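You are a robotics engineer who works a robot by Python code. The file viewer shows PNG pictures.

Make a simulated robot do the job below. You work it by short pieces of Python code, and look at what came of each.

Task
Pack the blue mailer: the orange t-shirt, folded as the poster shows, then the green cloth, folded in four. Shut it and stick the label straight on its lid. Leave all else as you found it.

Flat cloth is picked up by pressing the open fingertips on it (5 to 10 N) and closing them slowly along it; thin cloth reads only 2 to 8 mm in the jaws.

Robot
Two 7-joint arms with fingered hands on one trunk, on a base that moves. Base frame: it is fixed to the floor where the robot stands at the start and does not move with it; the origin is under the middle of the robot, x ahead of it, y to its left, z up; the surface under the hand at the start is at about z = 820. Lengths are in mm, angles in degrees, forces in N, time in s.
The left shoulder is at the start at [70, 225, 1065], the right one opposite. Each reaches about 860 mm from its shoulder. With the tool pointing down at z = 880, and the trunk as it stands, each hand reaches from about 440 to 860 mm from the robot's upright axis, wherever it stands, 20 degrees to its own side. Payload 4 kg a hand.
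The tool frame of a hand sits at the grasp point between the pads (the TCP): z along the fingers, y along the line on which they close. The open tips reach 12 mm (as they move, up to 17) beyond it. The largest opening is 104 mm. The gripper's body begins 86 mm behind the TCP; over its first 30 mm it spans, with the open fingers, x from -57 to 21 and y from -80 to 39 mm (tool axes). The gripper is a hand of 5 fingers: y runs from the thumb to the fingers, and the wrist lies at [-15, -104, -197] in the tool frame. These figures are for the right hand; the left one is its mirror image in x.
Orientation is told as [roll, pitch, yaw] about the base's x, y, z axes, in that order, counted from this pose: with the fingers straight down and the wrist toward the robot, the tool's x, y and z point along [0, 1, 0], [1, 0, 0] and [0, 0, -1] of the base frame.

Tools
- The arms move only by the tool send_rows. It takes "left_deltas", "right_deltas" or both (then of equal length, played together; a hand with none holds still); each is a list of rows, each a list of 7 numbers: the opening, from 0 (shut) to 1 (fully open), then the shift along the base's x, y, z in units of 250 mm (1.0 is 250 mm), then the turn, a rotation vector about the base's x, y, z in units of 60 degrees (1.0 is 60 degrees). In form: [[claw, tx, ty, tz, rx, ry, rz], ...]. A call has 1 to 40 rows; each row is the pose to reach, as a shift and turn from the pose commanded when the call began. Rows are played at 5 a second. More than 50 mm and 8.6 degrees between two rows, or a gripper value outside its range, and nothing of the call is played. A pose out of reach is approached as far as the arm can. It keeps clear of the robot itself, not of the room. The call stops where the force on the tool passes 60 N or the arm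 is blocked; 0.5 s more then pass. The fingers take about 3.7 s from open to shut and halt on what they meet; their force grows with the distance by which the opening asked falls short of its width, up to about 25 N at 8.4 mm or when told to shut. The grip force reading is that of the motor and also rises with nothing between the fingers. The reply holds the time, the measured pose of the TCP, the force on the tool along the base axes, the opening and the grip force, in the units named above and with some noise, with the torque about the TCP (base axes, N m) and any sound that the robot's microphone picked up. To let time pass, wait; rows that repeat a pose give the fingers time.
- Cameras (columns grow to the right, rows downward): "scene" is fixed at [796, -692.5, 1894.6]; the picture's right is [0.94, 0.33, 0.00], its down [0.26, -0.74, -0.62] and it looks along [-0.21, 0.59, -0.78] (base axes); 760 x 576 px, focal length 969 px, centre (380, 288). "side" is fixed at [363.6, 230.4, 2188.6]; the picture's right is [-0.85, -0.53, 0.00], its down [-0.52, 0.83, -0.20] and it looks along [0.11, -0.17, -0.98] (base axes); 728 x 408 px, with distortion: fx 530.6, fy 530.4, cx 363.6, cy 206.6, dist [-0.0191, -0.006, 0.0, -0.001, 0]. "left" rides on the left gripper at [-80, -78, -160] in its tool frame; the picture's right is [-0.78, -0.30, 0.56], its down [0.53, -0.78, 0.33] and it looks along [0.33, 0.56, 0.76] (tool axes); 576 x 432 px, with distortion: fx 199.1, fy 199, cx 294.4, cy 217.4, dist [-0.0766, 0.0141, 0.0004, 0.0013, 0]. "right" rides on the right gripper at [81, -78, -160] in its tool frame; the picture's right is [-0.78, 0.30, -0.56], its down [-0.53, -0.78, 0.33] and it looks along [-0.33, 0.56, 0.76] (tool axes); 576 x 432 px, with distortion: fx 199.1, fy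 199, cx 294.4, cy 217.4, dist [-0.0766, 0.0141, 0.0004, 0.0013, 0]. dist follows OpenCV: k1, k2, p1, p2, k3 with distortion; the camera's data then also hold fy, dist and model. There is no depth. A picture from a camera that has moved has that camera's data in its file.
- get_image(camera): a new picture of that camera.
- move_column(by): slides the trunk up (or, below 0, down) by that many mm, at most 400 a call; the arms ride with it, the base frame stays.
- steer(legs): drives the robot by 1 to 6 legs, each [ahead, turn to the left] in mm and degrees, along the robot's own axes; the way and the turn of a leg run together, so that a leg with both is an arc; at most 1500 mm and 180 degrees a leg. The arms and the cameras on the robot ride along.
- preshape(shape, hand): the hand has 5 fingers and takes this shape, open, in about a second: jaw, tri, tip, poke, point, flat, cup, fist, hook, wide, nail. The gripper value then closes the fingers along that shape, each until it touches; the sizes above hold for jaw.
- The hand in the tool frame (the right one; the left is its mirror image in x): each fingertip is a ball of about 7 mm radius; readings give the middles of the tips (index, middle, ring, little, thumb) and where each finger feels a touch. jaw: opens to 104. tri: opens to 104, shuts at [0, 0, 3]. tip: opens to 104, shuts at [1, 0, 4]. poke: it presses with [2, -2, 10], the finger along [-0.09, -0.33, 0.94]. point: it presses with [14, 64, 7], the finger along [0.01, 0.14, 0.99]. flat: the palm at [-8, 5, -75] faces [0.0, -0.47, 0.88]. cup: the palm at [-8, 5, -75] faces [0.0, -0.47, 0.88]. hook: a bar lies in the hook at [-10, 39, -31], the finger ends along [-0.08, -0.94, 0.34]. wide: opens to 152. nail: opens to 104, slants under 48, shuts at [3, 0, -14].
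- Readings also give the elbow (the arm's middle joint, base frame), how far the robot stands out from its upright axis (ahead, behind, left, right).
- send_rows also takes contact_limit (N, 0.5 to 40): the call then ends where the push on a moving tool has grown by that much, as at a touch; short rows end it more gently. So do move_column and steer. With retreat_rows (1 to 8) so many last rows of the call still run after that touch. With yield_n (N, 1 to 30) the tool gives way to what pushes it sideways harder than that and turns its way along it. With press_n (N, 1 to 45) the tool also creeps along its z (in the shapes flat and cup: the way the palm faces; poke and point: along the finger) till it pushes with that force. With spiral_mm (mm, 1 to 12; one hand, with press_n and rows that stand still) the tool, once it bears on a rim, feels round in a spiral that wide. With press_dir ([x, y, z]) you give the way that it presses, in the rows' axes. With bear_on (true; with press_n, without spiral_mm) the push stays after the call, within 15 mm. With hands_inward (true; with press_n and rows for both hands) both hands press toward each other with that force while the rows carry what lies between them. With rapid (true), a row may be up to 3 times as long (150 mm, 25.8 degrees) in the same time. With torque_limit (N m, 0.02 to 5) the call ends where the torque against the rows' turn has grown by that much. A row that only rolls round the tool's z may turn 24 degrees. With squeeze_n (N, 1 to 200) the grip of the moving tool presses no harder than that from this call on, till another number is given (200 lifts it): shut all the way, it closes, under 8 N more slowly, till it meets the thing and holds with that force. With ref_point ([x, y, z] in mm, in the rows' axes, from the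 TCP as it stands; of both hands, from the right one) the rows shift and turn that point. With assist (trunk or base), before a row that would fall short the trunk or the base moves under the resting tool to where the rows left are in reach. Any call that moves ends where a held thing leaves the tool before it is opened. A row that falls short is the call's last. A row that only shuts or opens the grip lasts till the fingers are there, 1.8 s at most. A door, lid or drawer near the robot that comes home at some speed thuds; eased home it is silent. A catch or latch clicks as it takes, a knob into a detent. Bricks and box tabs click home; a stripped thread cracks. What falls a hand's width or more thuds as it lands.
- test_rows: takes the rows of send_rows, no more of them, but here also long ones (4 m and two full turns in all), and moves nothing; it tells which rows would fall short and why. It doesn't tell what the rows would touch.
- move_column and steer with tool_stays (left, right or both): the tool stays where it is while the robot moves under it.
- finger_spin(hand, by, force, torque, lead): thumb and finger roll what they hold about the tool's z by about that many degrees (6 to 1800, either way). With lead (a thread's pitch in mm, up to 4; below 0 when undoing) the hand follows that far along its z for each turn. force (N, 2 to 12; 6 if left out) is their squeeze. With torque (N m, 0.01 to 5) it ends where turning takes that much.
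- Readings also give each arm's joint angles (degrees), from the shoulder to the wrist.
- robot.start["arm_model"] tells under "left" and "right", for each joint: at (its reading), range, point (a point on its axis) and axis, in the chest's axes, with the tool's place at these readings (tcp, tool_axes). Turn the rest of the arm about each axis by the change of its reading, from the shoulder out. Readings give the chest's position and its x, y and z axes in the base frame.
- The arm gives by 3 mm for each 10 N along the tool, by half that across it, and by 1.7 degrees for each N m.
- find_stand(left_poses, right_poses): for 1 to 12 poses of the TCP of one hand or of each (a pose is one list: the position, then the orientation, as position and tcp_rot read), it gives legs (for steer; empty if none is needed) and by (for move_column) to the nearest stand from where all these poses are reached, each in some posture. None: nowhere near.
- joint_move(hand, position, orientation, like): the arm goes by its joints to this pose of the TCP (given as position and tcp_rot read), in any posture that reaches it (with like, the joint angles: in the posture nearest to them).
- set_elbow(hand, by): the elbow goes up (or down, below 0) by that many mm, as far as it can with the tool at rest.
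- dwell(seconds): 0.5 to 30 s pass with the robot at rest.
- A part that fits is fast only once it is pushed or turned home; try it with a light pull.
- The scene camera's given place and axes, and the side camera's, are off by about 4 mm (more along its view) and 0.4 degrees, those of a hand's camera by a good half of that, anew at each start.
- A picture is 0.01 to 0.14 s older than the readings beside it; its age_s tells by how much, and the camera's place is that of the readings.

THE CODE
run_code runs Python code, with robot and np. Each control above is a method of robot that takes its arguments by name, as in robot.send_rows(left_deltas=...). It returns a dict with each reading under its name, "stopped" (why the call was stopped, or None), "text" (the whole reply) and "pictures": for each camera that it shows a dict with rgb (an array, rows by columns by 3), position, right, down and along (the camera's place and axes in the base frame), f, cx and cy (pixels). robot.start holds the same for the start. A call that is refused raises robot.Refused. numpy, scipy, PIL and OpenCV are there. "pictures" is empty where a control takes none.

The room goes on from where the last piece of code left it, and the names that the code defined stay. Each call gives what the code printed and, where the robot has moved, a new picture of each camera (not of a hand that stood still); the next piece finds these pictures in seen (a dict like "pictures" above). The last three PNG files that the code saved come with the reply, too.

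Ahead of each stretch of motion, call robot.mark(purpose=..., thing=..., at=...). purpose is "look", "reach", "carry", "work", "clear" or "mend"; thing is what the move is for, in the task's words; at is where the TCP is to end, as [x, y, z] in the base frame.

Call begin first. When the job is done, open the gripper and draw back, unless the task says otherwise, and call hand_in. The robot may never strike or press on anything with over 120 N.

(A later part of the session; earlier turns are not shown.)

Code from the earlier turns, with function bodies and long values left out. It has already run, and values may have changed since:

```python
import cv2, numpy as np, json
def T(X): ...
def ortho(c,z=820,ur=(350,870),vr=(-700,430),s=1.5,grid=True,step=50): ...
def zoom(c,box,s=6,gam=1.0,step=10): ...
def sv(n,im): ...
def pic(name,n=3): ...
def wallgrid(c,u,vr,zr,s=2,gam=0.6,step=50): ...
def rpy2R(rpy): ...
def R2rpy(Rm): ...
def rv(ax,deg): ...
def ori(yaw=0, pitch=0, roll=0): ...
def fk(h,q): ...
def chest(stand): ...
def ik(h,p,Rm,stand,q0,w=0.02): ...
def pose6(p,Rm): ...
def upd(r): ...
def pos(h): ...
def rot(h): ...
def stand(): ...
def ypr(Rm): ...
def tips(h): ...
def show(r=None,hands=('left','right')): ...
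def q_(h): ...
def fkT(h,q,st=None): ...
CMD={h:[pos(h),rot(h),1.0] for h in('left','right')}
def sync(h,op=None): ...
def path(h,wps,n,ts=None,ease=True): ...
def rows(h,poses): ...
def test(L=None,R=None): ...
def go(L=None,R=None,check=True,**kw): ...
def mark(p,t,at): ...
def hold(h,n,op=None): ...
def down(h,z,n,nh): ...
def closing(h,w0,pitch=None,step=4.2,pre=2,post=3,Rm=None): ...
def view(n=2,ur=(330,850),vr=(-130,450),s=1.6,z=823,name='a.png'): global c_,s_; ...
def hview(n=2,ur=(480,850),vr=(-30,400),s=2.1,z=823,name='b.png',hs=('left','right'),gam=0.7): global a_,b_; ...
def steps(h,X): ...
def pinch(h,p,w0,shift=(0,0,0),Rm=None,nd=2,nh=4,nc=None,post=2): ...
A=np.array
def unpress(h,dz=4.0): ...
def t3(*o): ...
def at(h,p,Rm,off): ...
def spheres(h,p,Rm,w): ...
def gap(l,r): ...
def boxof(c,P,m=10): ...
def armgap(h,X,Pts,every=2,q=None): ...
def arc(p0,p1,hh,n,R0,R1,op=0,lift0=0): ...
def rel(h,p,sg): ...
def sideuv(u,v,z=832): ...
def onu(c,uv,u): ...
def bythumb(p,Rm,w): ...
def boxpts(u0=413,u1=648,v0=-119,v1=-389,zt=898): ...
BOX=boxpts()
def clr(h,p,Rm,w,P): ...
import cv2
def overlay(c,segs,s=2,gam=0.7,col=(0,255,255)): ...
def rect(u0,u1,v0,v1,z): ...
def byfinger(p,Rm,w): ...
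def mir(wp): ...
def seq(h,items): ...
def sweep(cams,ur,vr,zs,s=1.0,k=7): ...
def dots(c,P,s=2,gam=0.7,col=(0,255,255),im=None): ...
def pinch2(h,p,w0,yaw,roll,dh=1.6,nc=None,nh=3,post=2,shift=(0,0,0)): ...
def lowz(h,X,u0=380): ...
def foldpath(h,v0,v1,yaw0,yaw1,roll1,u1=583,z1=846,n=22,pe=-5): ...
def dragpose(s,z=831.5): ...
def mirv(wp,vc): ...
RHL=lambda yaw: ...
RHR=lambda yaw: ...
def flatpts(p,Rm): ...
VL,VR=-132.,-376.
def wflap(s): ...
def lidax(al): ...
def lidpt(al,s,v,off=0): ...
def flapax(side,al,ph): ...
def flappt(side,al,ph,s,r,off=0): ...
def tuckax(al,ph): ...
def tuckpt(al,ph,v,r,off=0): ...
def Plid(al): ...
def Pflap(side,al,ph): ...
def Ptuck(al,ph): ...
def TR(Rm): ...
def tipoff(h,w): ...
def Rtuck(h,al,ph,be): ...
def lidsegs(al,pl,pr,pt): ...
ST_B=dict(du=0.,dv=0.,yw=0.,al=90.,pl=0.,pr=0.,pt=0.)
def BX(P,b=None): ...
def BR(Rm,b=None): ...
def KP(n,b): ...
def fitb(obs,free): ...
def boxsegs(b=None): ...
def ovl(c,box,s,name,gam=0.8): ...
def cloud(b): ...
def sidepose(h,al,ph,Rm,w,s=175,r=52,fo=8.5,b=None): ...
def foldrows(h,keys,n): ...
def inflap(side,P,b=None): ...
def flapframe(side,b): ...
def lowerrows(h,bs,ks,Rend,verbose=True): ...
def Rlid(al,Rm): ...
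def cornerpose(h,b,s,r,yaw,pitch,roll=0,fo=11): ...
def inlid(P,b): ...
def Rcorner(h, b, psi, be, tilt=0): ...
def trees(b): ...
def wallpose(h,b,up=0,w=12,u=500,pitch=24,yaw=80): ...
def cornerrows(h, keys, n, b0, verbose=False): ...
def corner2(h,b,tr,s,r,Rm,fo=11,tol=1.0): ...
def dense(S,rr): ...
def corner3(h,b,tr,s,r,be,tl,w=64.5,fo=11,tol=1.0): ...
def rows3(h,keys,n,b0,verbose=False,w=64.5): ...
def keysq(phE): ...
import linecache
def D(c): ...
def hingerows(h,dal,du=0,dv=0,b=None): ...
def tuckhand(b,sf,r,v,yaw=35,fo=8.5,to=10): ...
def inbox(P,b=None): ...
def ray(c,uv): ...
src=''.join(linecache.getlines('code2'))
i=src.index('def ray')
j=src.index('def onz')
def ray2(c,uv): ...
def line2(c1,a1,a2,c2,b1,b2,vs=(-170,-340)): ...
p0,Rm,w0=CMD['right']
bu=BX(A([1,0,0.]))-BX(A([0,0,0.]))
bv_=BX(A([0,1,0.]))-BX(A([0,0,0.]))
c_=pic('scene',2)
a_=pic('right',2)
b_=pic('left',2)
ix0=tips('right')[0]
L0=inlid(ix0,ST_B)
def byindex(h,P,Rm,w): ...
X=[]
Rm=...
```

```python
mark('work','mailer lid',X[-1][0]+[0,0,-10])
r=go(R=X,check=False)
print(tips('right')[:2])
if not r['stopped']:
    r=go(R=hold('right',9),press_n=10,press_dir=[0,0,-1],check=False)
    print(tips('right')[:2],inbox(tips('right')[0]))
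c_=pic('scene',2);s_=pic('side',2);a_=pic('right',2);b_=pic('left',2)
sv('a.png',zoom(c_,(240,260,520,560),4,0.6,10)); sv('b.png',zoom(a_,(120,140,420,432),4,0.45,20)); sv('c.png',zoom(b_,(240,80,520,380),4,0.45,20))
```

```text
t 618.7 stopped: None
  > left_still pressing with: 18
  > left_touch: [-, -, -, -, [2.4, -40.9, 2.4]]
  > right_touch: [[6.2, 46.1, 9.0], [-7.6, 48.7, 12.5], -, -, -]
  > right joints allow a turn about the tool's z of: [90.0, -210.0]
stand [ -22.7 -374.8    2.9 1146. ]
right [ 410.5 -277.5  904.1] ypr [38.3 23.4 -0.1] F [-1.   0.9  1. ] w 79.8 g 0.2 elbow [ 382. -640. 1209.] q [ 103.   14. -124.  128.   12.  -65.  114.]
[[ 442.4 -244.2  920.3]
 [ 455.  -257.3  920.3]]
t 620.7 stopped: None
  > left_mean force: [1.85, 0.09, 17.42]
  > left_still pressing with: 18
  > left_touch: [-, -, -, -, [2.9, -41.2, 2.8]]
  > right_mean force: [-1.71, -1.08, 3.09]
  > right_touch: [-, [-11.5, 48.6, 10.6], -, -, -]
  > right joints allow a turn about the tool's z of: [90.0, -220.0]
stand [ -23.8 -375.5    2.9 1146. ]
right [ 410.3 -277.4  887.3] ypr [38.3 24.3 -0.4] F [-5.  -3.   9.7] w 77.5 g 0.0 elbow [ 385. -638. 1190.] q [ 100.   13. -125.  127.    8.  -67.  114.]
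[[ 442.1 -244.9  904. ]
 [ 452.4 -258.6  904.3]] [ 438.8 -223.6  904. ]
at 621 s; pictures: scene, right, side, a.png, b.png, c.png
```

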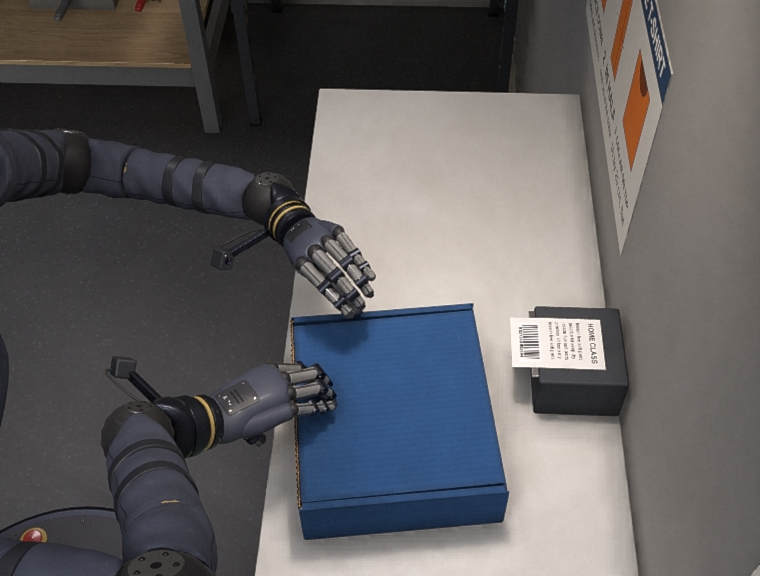

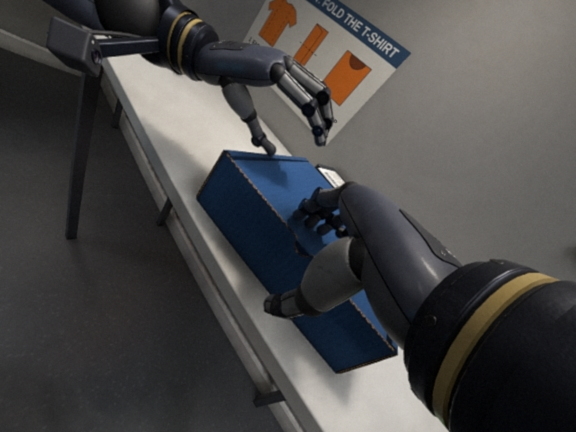

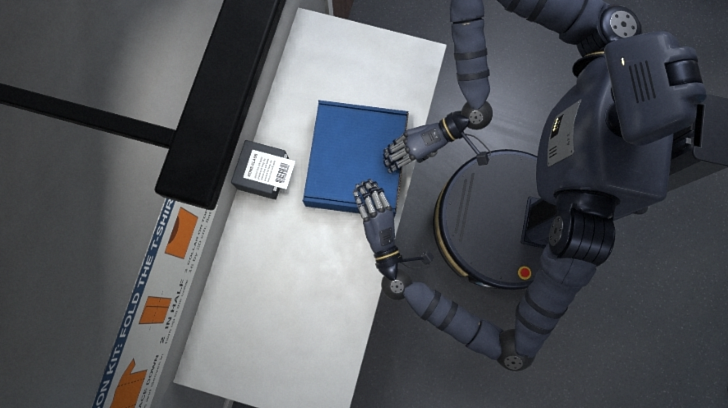

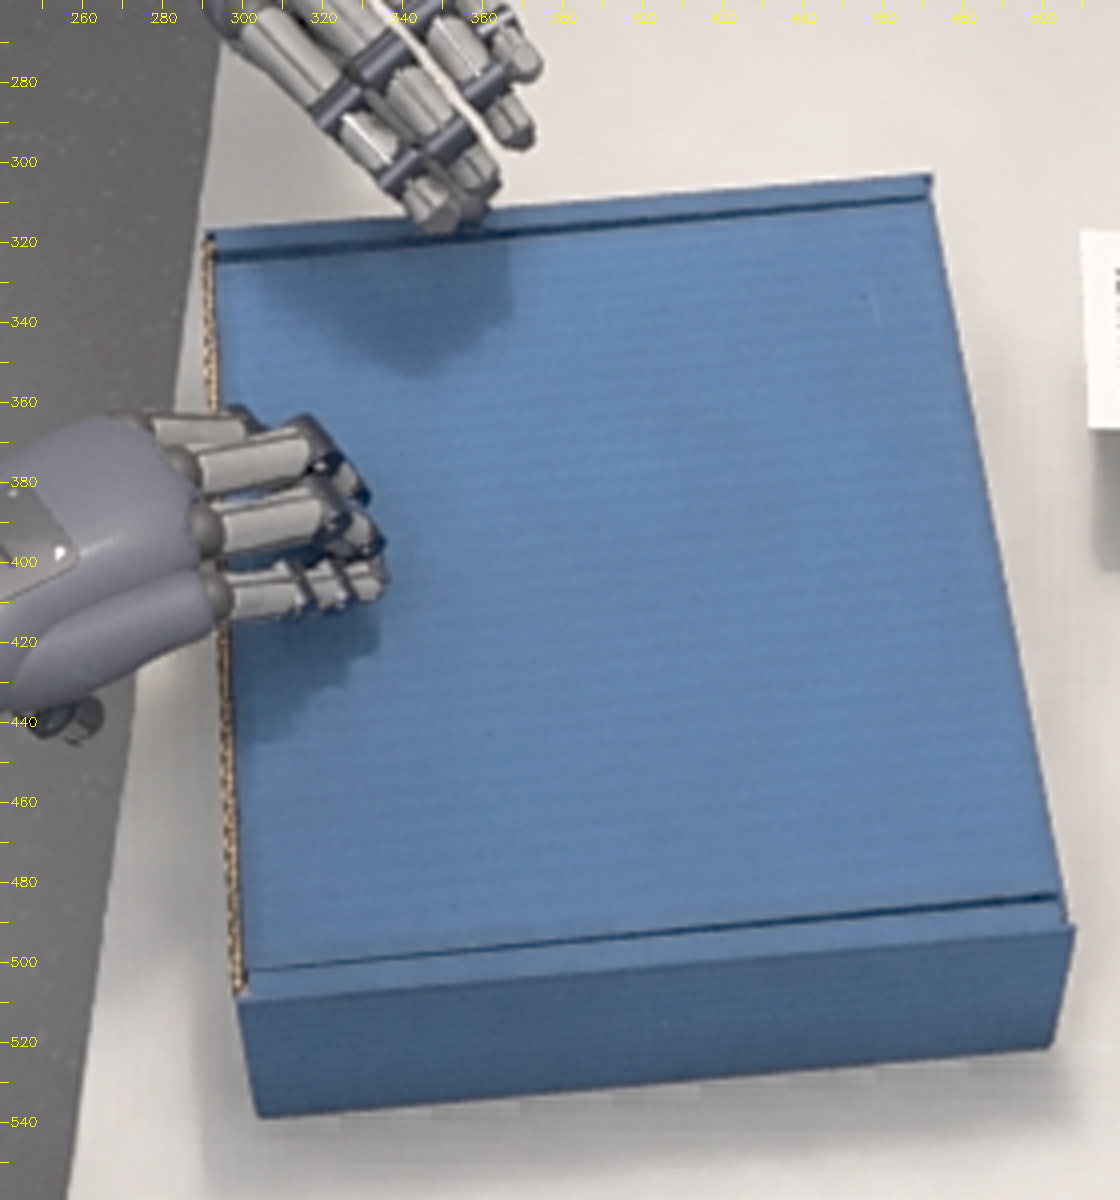

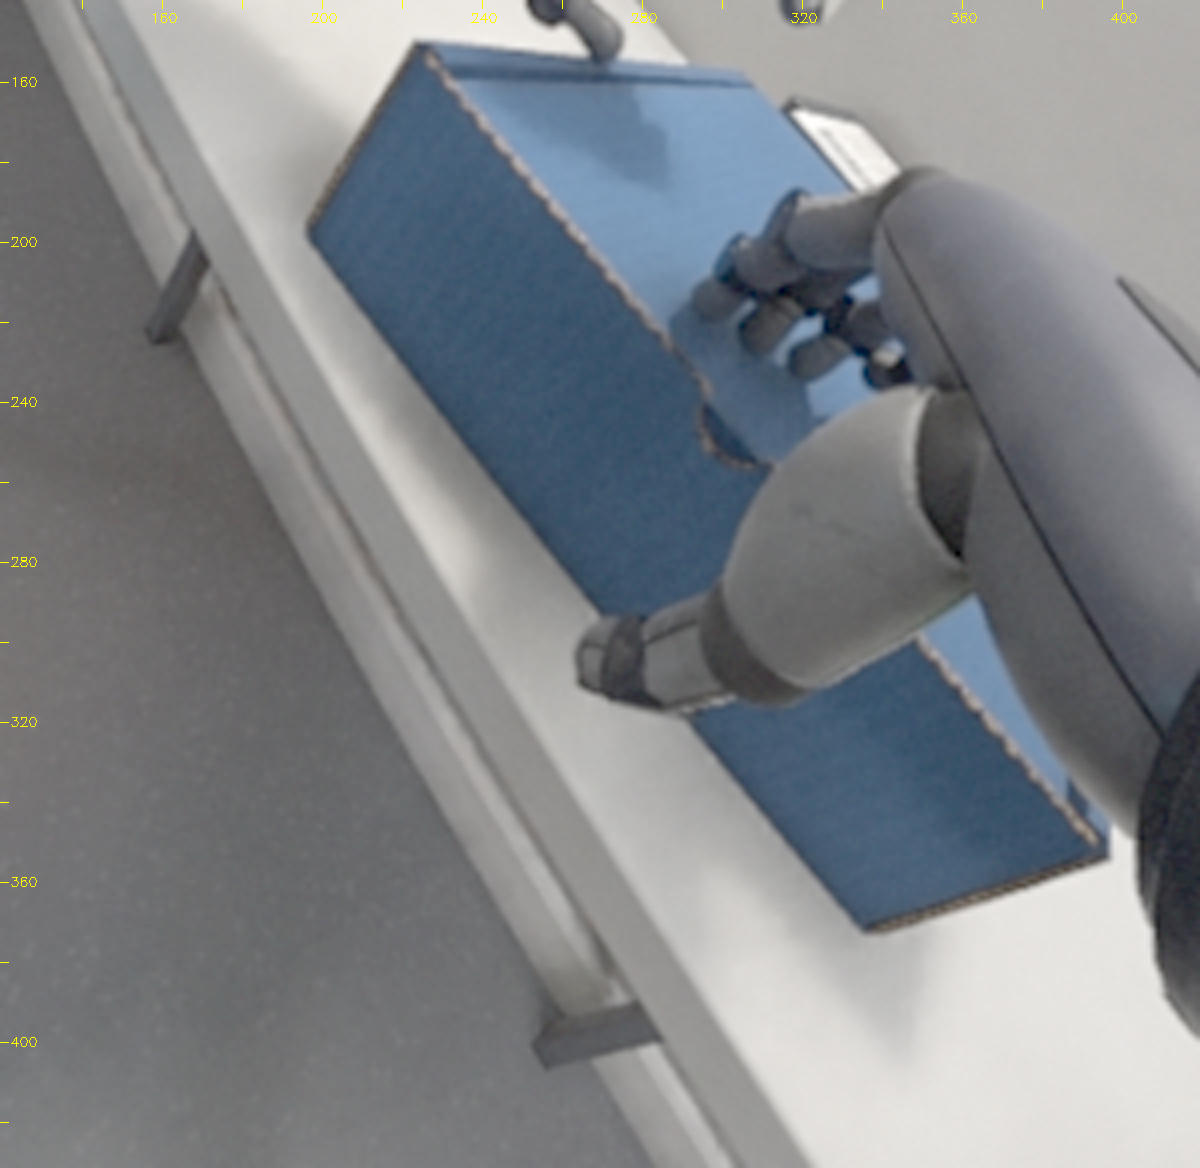

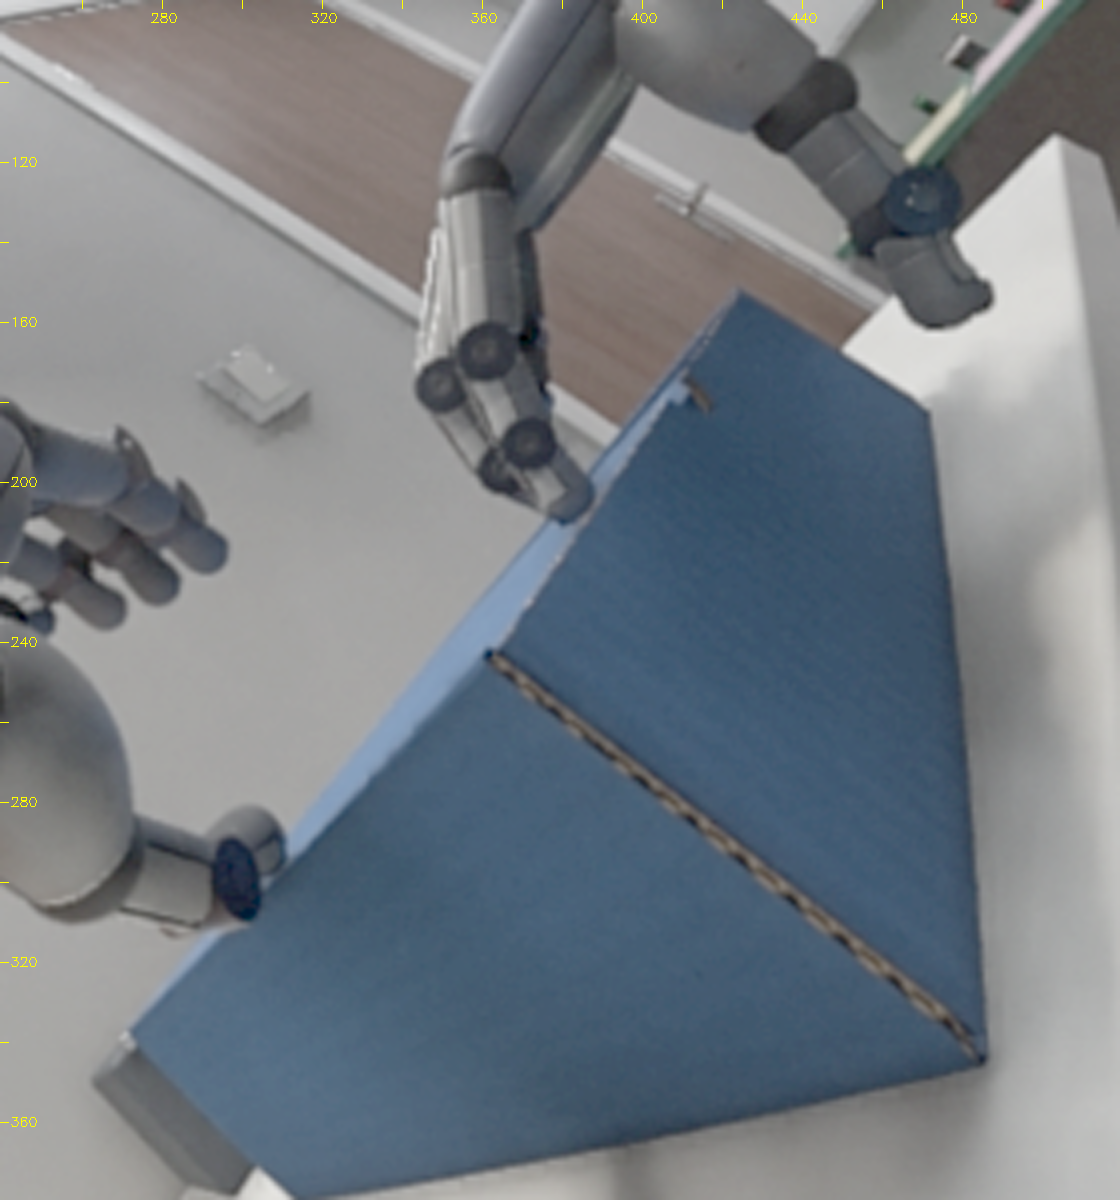

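```python
c_=pic('scene',3); s_=pic('side',3)
import inspect
show()
```

```text
stand [ -23.8 -375.5    2.9 1146. ]
left [ 481.2 -158.3  936.6] ypr [-86.4  57.4  39.1] F [ 2.9 -0.2 16.6] w 68.6 g 0.2 elbow [ 57. 100. 927.] q [  3.  49. -12. 105. -31.  40.  64.]
right [ 410.3 -277.4  887.3] ypr [38.3 24.3 -0.4] F [-5.  -3.   9.7] w 77.5 g 0.0 elbow [ 385. -638. 1190.] q [ 100.   13. -125.  127.    8.  -67.  114.]
at 621 s; pictures: none, as the robot has not moved
```

```python
sv('a.png',np.hstack([ortho(s_,897,(350,850),(-480,20),1.9),ortho(c_,897,(350,850),(-480,20),1.9)]))
sv('b.png',cv2.resize(c_['rgb'],None,fx=2,fy=2,interpolation=cv2.INTER_CUBIC))
a_=pic('right',3); b_=pic('left',3)
sv('c.png',cv2.resize(np.hstack([b_['rgb'],a_['rgb']]),None,fx=1.7,fy=1.7,interpolation=cv2.INTER_CUBIC))
```

```text
at 621 s; pictures: a.png, b.png, c.png
```

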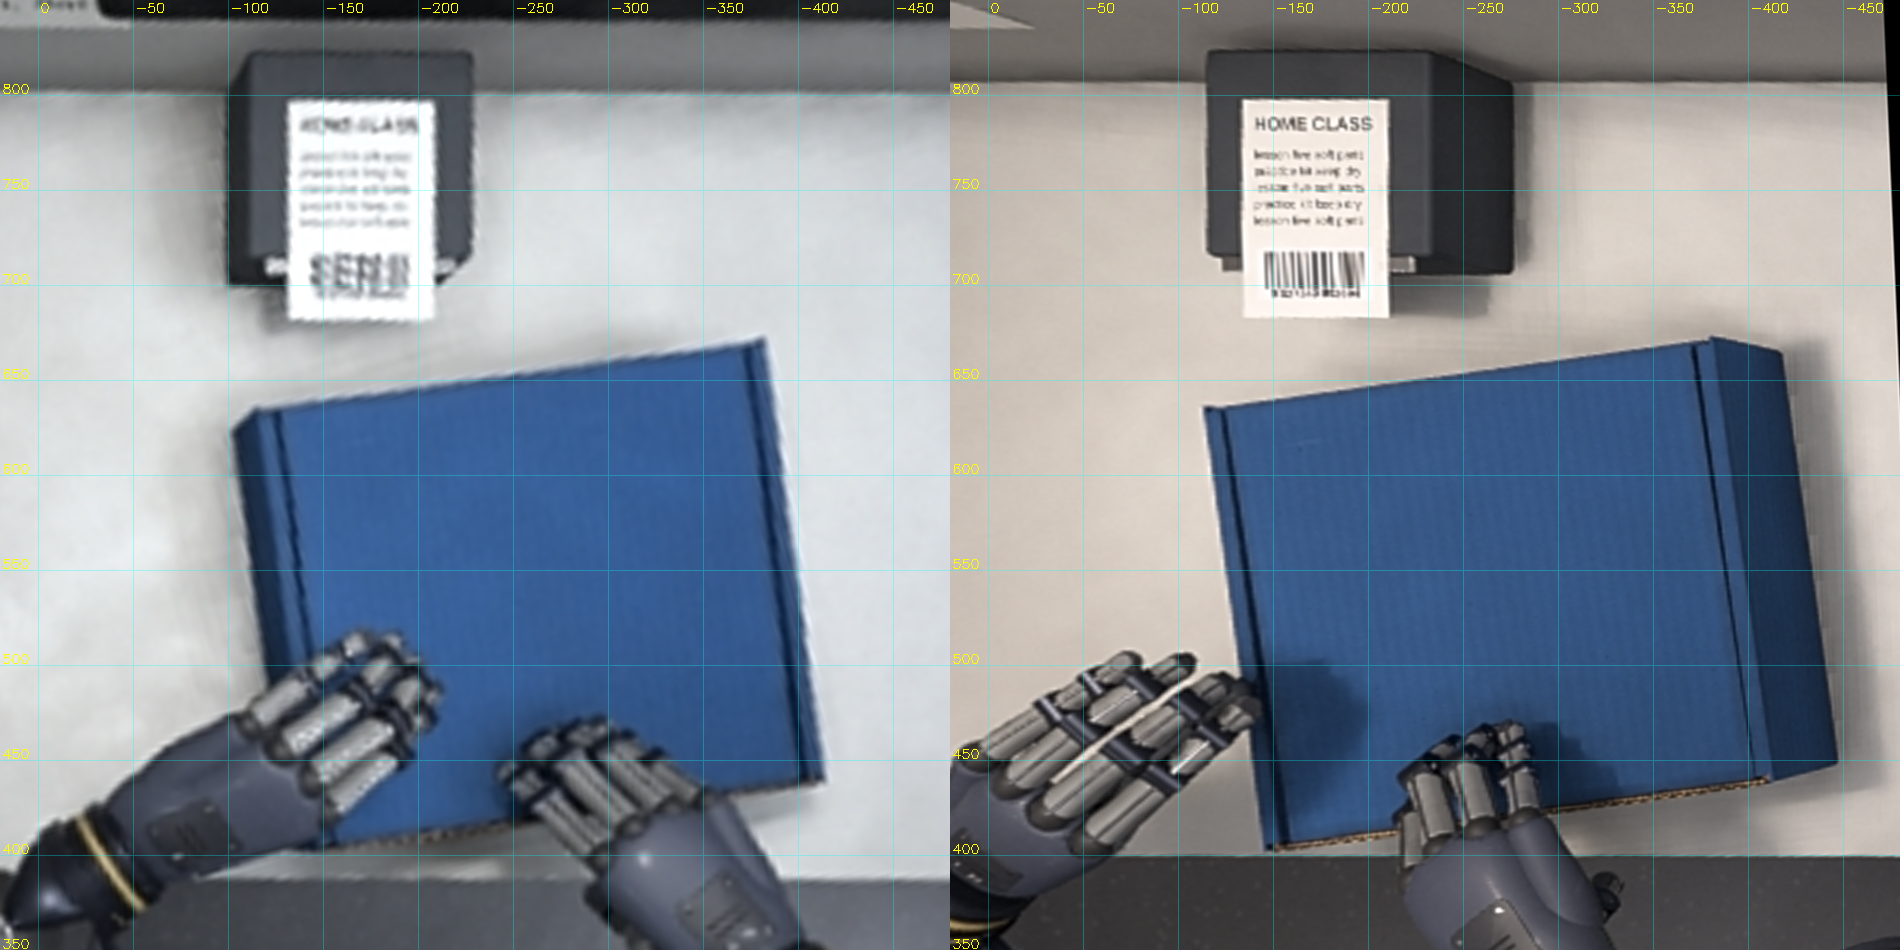

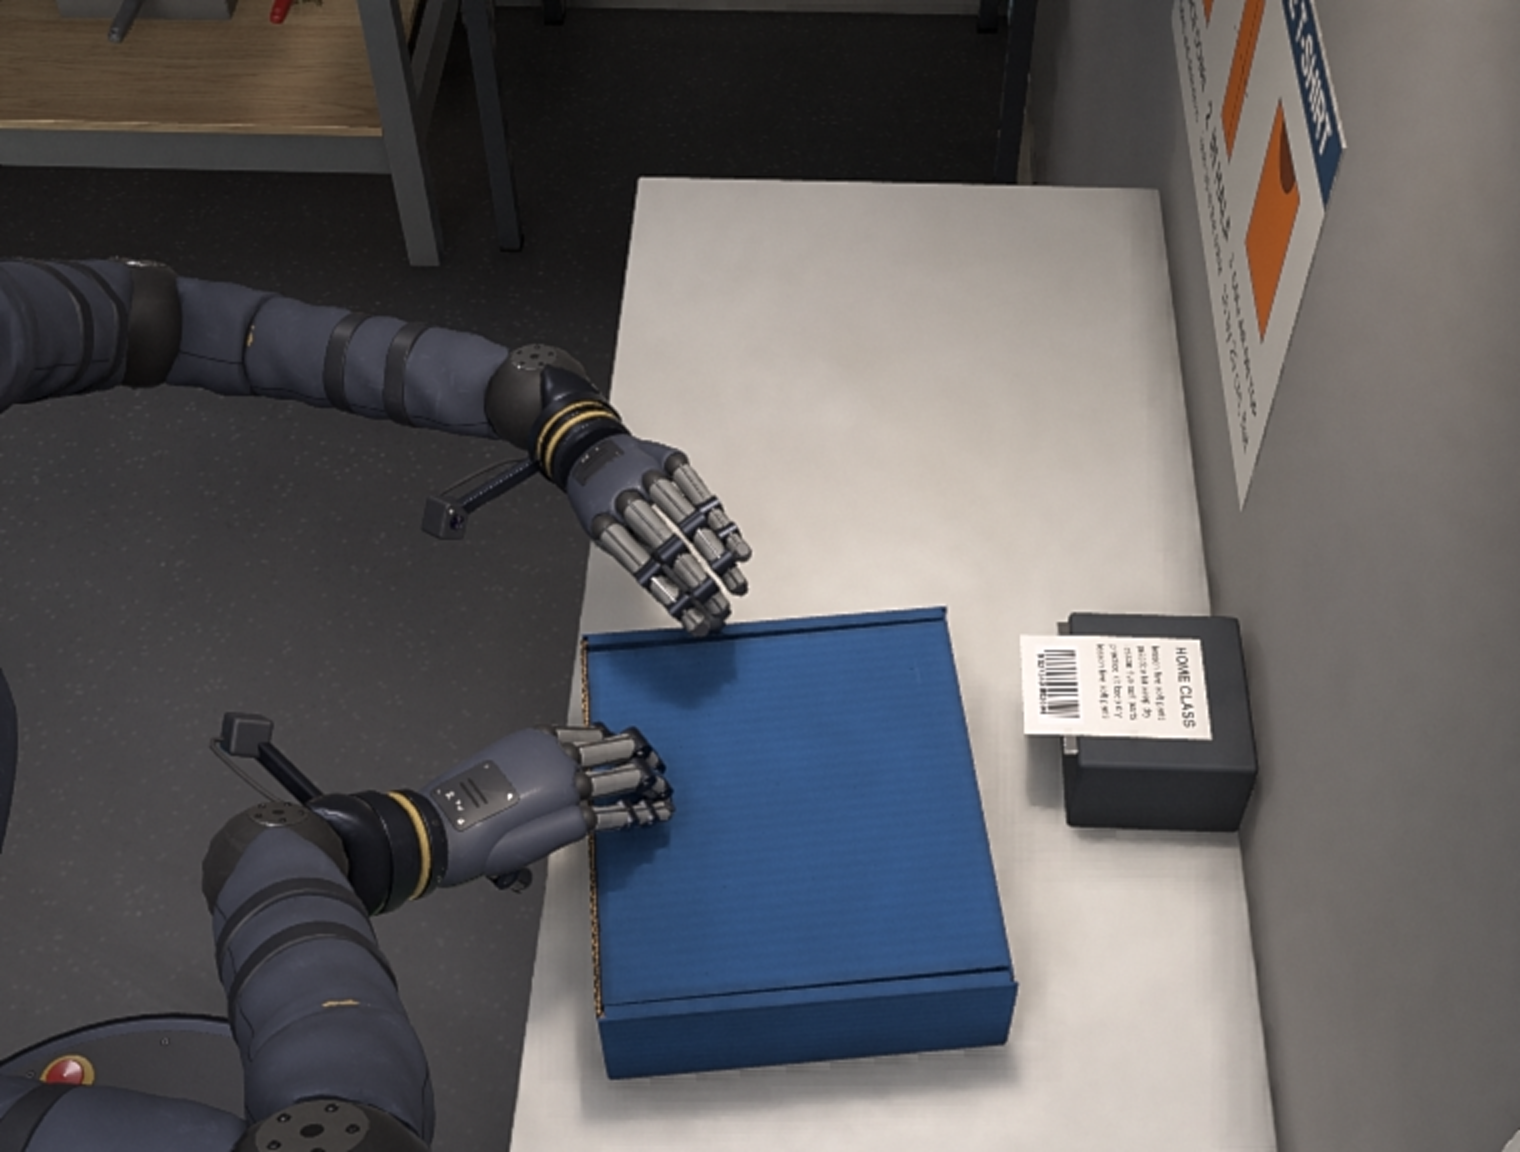

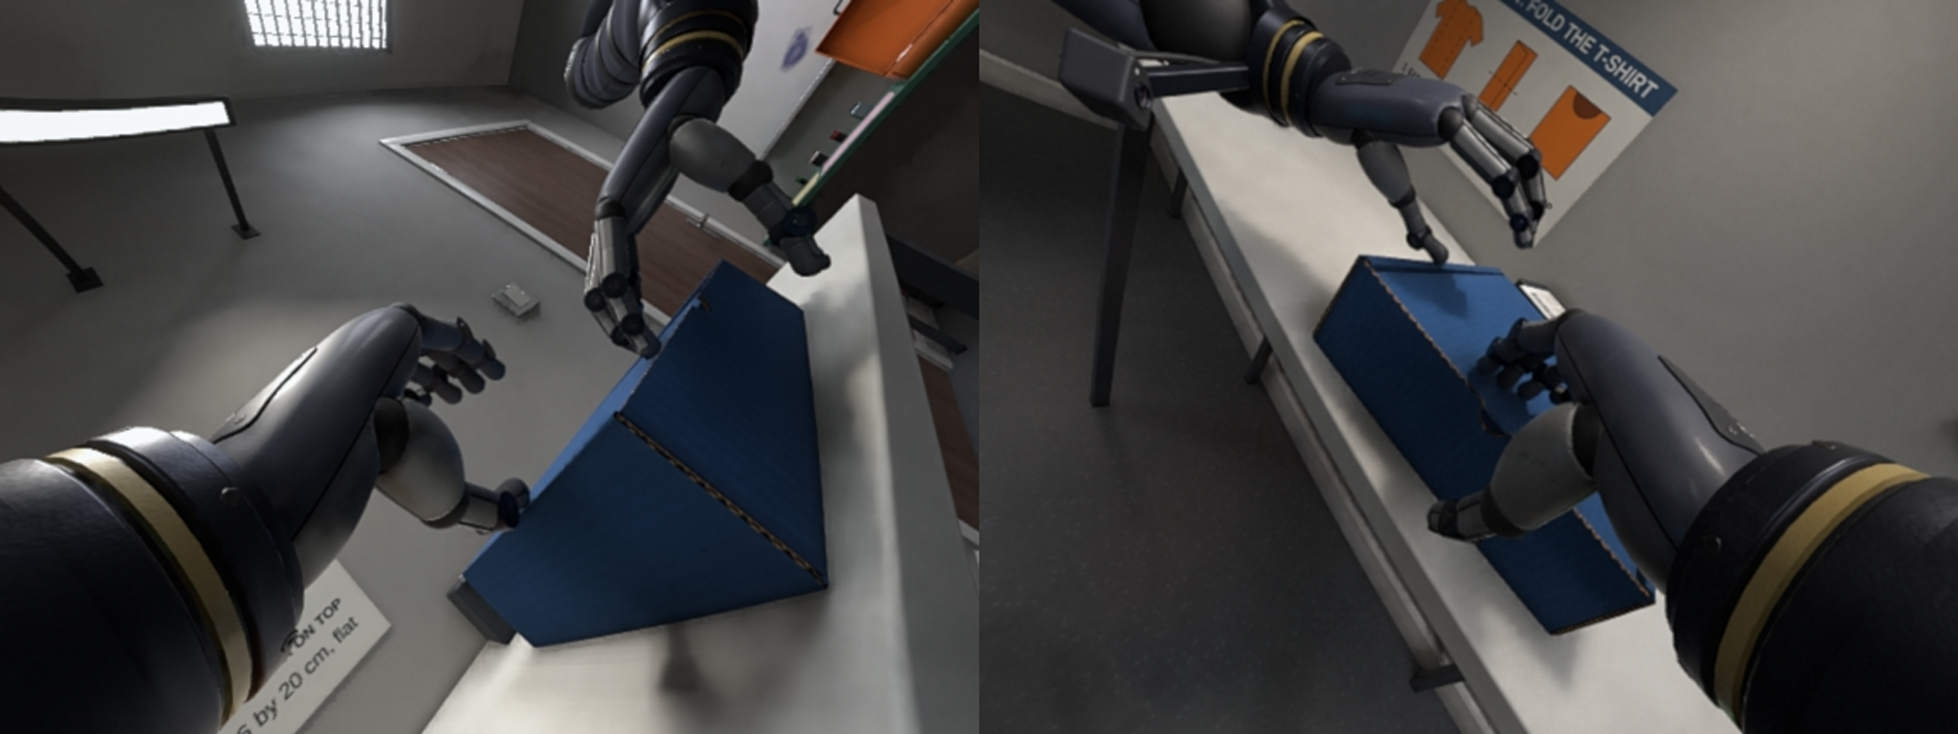

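```python
sync('right')
p0=pos('right');R0_=rot('right')
tgt=p0+A([-8,-10,48])
mark('clear','blue mailer lid',tgt)
X=path('right',[(p0+A([0,0,14]),None,None),(tgt,None,None)],7)
r=go(R=X); print(r['text'][-400:])
c_=pic('scene',3); s_=pic('side',3); a_=pic('right',3); b_=pic('left',3)
sv('a.png',np.hstack([ortho(s_,897,(350,850),(-480,20),1.9),ortho(c_,897,(350,850),(-480,20),1.9)]))
sv('c.png',cv2.resize(np.hstack([b_['rgb'],a_['rgb']]),None,fx=1.7,fy=1.7,interpolation=cv2.INTER_CUBIC))
```

```text
test: every row is in reach
t 623.2 stopped: None
  > left_still pressing with: 18
  > left_touch: [-, -, -, -, [2.2, -40.9, 3.8]]
  > right joints allow a turn about the tool's z of: [90.0, -210.0]
stand [ -22.6 -374.9    2.9 1146.8]
right [ 403.  -287.   929.7] ypr [38.3 23.2 -0.1] F [-0.7 -0.6  0. ] w 77.4 g 0.1 elbow [ 376. -655. 1226.] q [ 106.   16. -121.  132.   16.  -66.  112.]
 16.1, -121.3, 131.8, 15.9, -65.8, 111.9]
right_elbow: [547.0, -520.0, 1226.0]
right joints allow a turn about the tool's z of: [90.0, -210.0]
trunk travel left (down, up): [-642.0, 298.0]
robot x, y, heading: [83.8, -359.5, 19.6]
stands out: [550.0, 270.0, 550.0, 380.0]
chest position: [85.4, -365.7, 1146.8]
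chest axes: [[0.9426, 0.3339, 0.0016], [-0.3339, 0.9426, 0.0005], [-0.0013, -0.001, 1.0]]
at 623 s; pictures: scene, right, side, a.png, c.png
```

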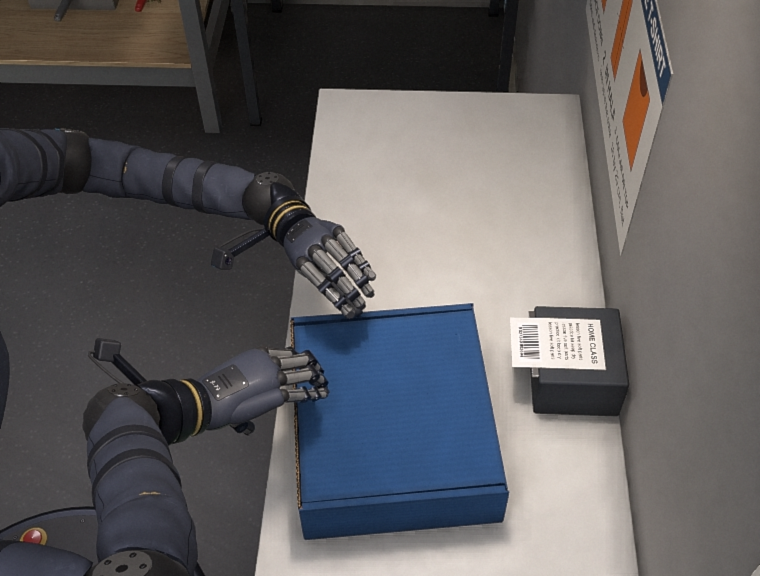

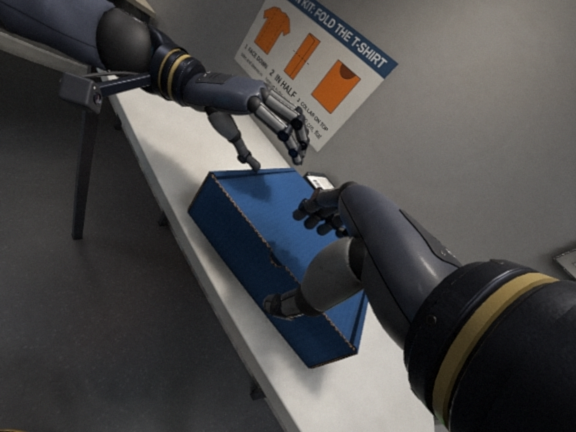

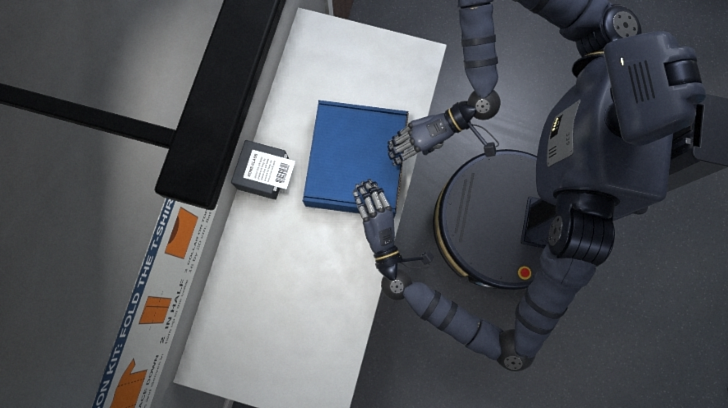

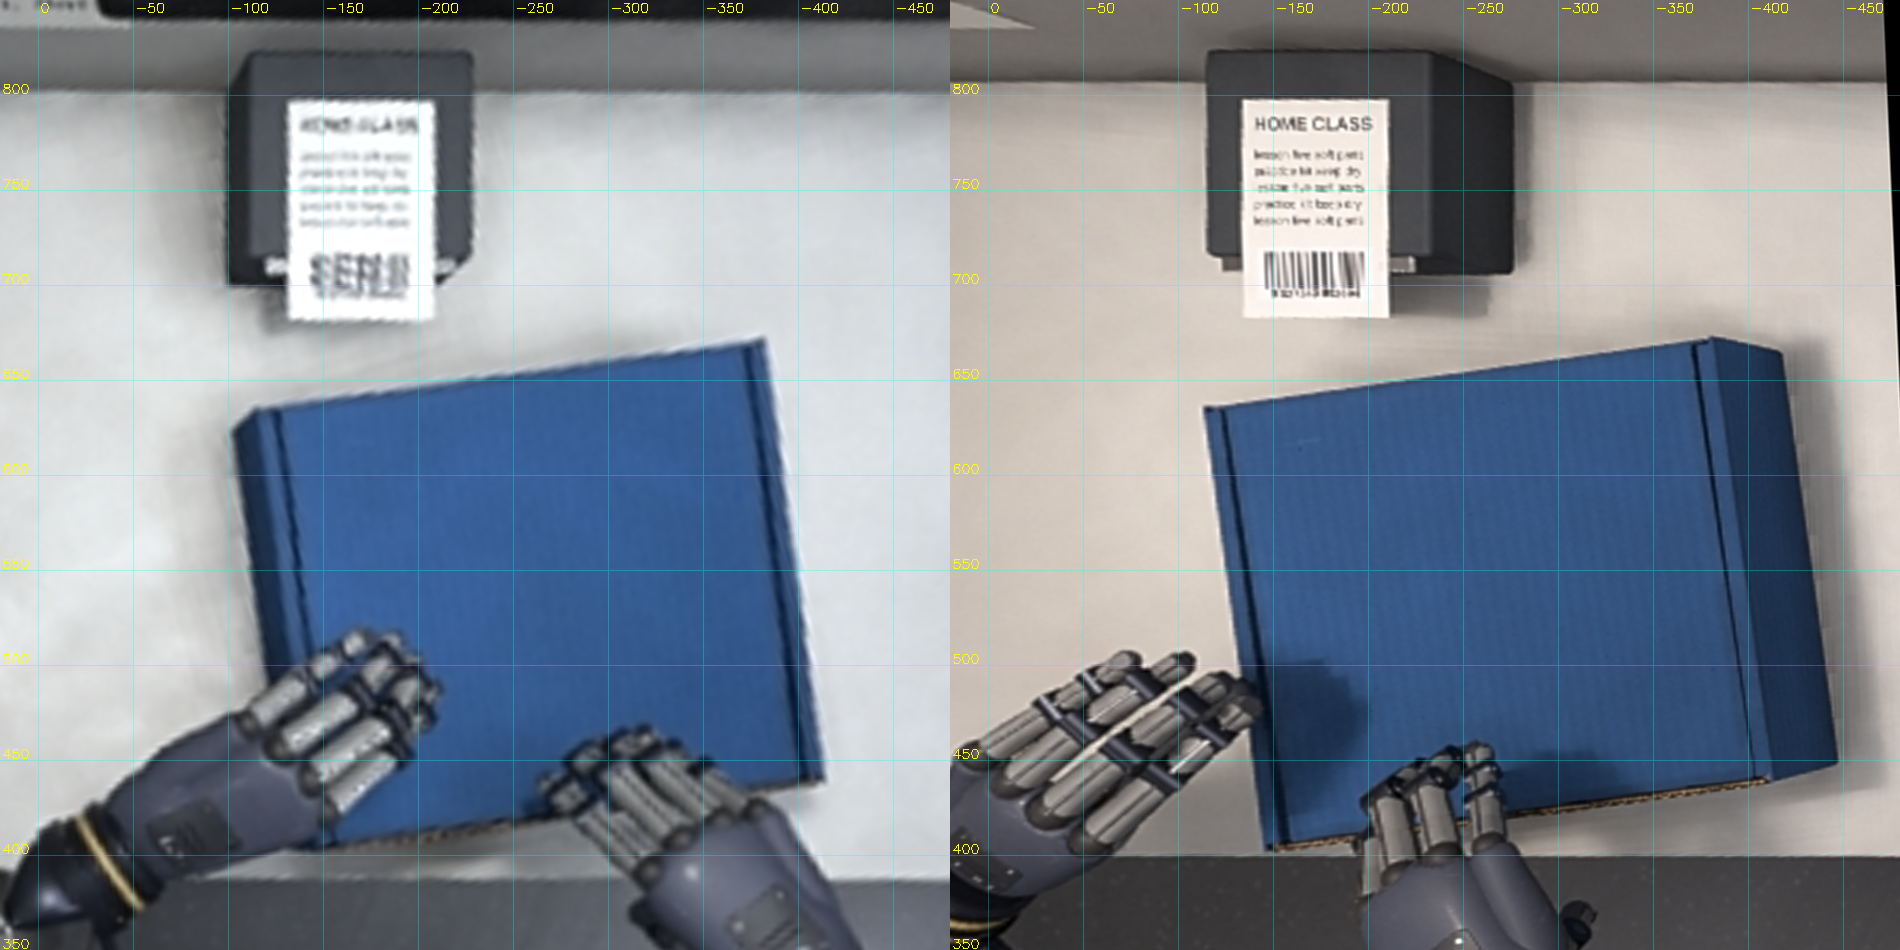

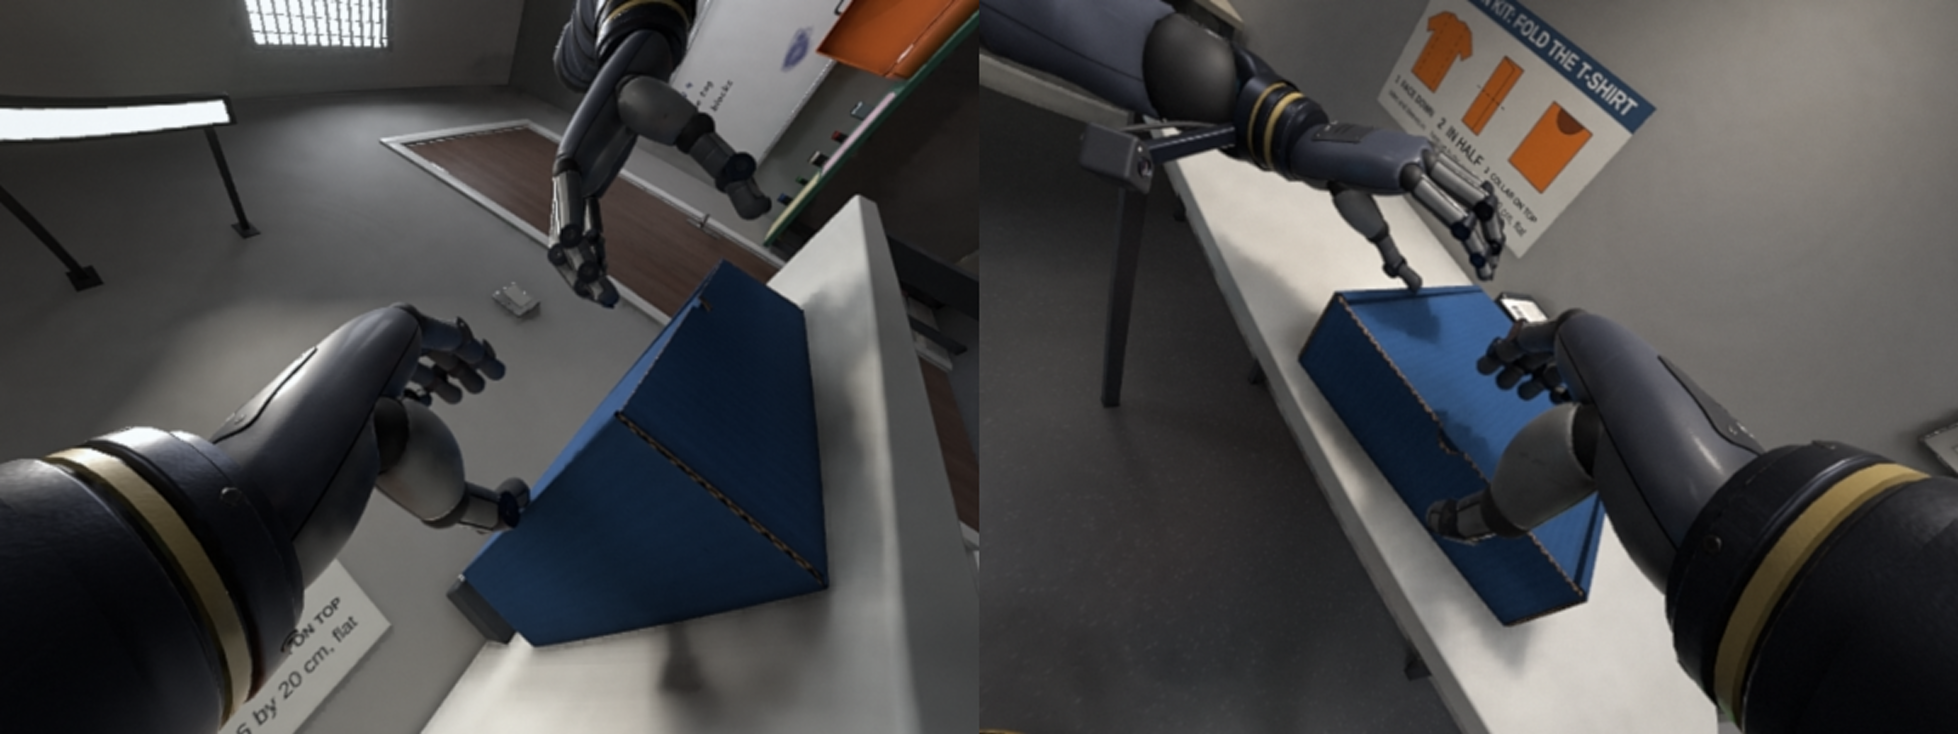

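```python
c_=pic('scene',6); s_=pic('side',6)
CL0,SL0=c_,s_
sv('a.png',np.hstack([zoom(c_,(495,295,640,425),7,0.8),zoom(s_,(222,128,315,211),11,0.8)[:910]]))
sv('b.png',zoom(a_,(280,155,360,215),14,0.7))
```

```text
at 623 s; pictures: b.png
```

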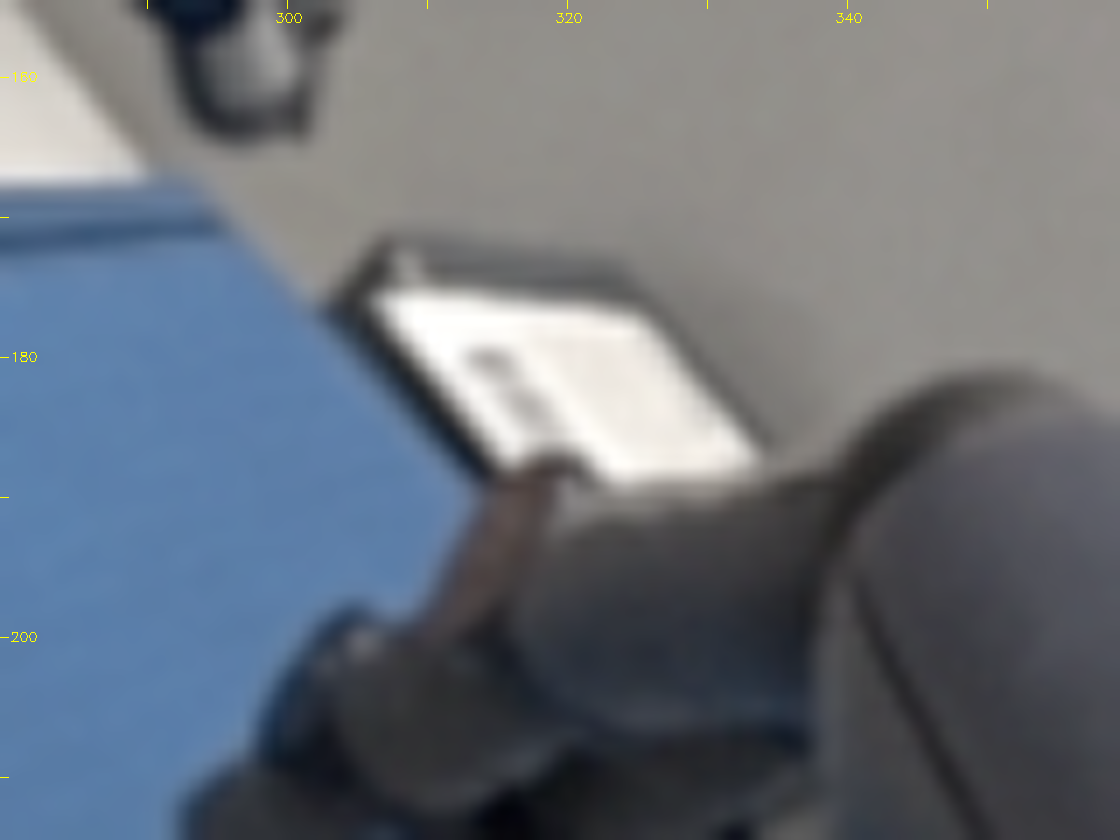

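```python
sv('a.png',np.hstack([zoom(c_,(495,295,640,425),6,0.8),zoom(s_,(222,128,315,206),10,0.8)]))
def quad(c,seed,thr=None,win=70,up=6):
    x0,y0=int(seed[0])-win,int(seed[1])-win; x0=max(x0,0);y0=max(y0,0)
    g=c['rgb'][y0:y0+2*win,x0:x0+2*win].astype(np.float32)[...,0]
    g=cv2.resize(g,None,fx=up,fy=up,interpolation=cv2.INTER_CUBIC)
    m=(g>thr).astype(np.uint8)
    n,lab=cv2.connectedComponents(m)
    k=lab[int((seed[1]-y0+.5)*up),int((seed[0]-x0+.5)*up)]
    cs,_=cv2.findContours((lab==k).astype(np.uint8),cv2.RETR_EXTERNAL,cv2.CHAIN_APPROX_NONE)
    cn=max(cs,key=len)[:,0].astype(float)
    return (cn+.5)/up-.5+[x0,y0]
print(c_['rgb'][345,505:525,0], c_['rgb'][312:326,580,0]); print(s_['rgb'][178,280:298,0])
```

```text
[217 218 217 216 214 214 241 255 255 255 255 254 254 255 240 119  74  83 153 119] [ 74  74  74  75  76  70 103 219 249 247 248 243 248 247]
[192 184 162 185 192 240 255 255 255 235 164 148 155 165 179 190 197 195]
at 623 s; pictures: a.png
```

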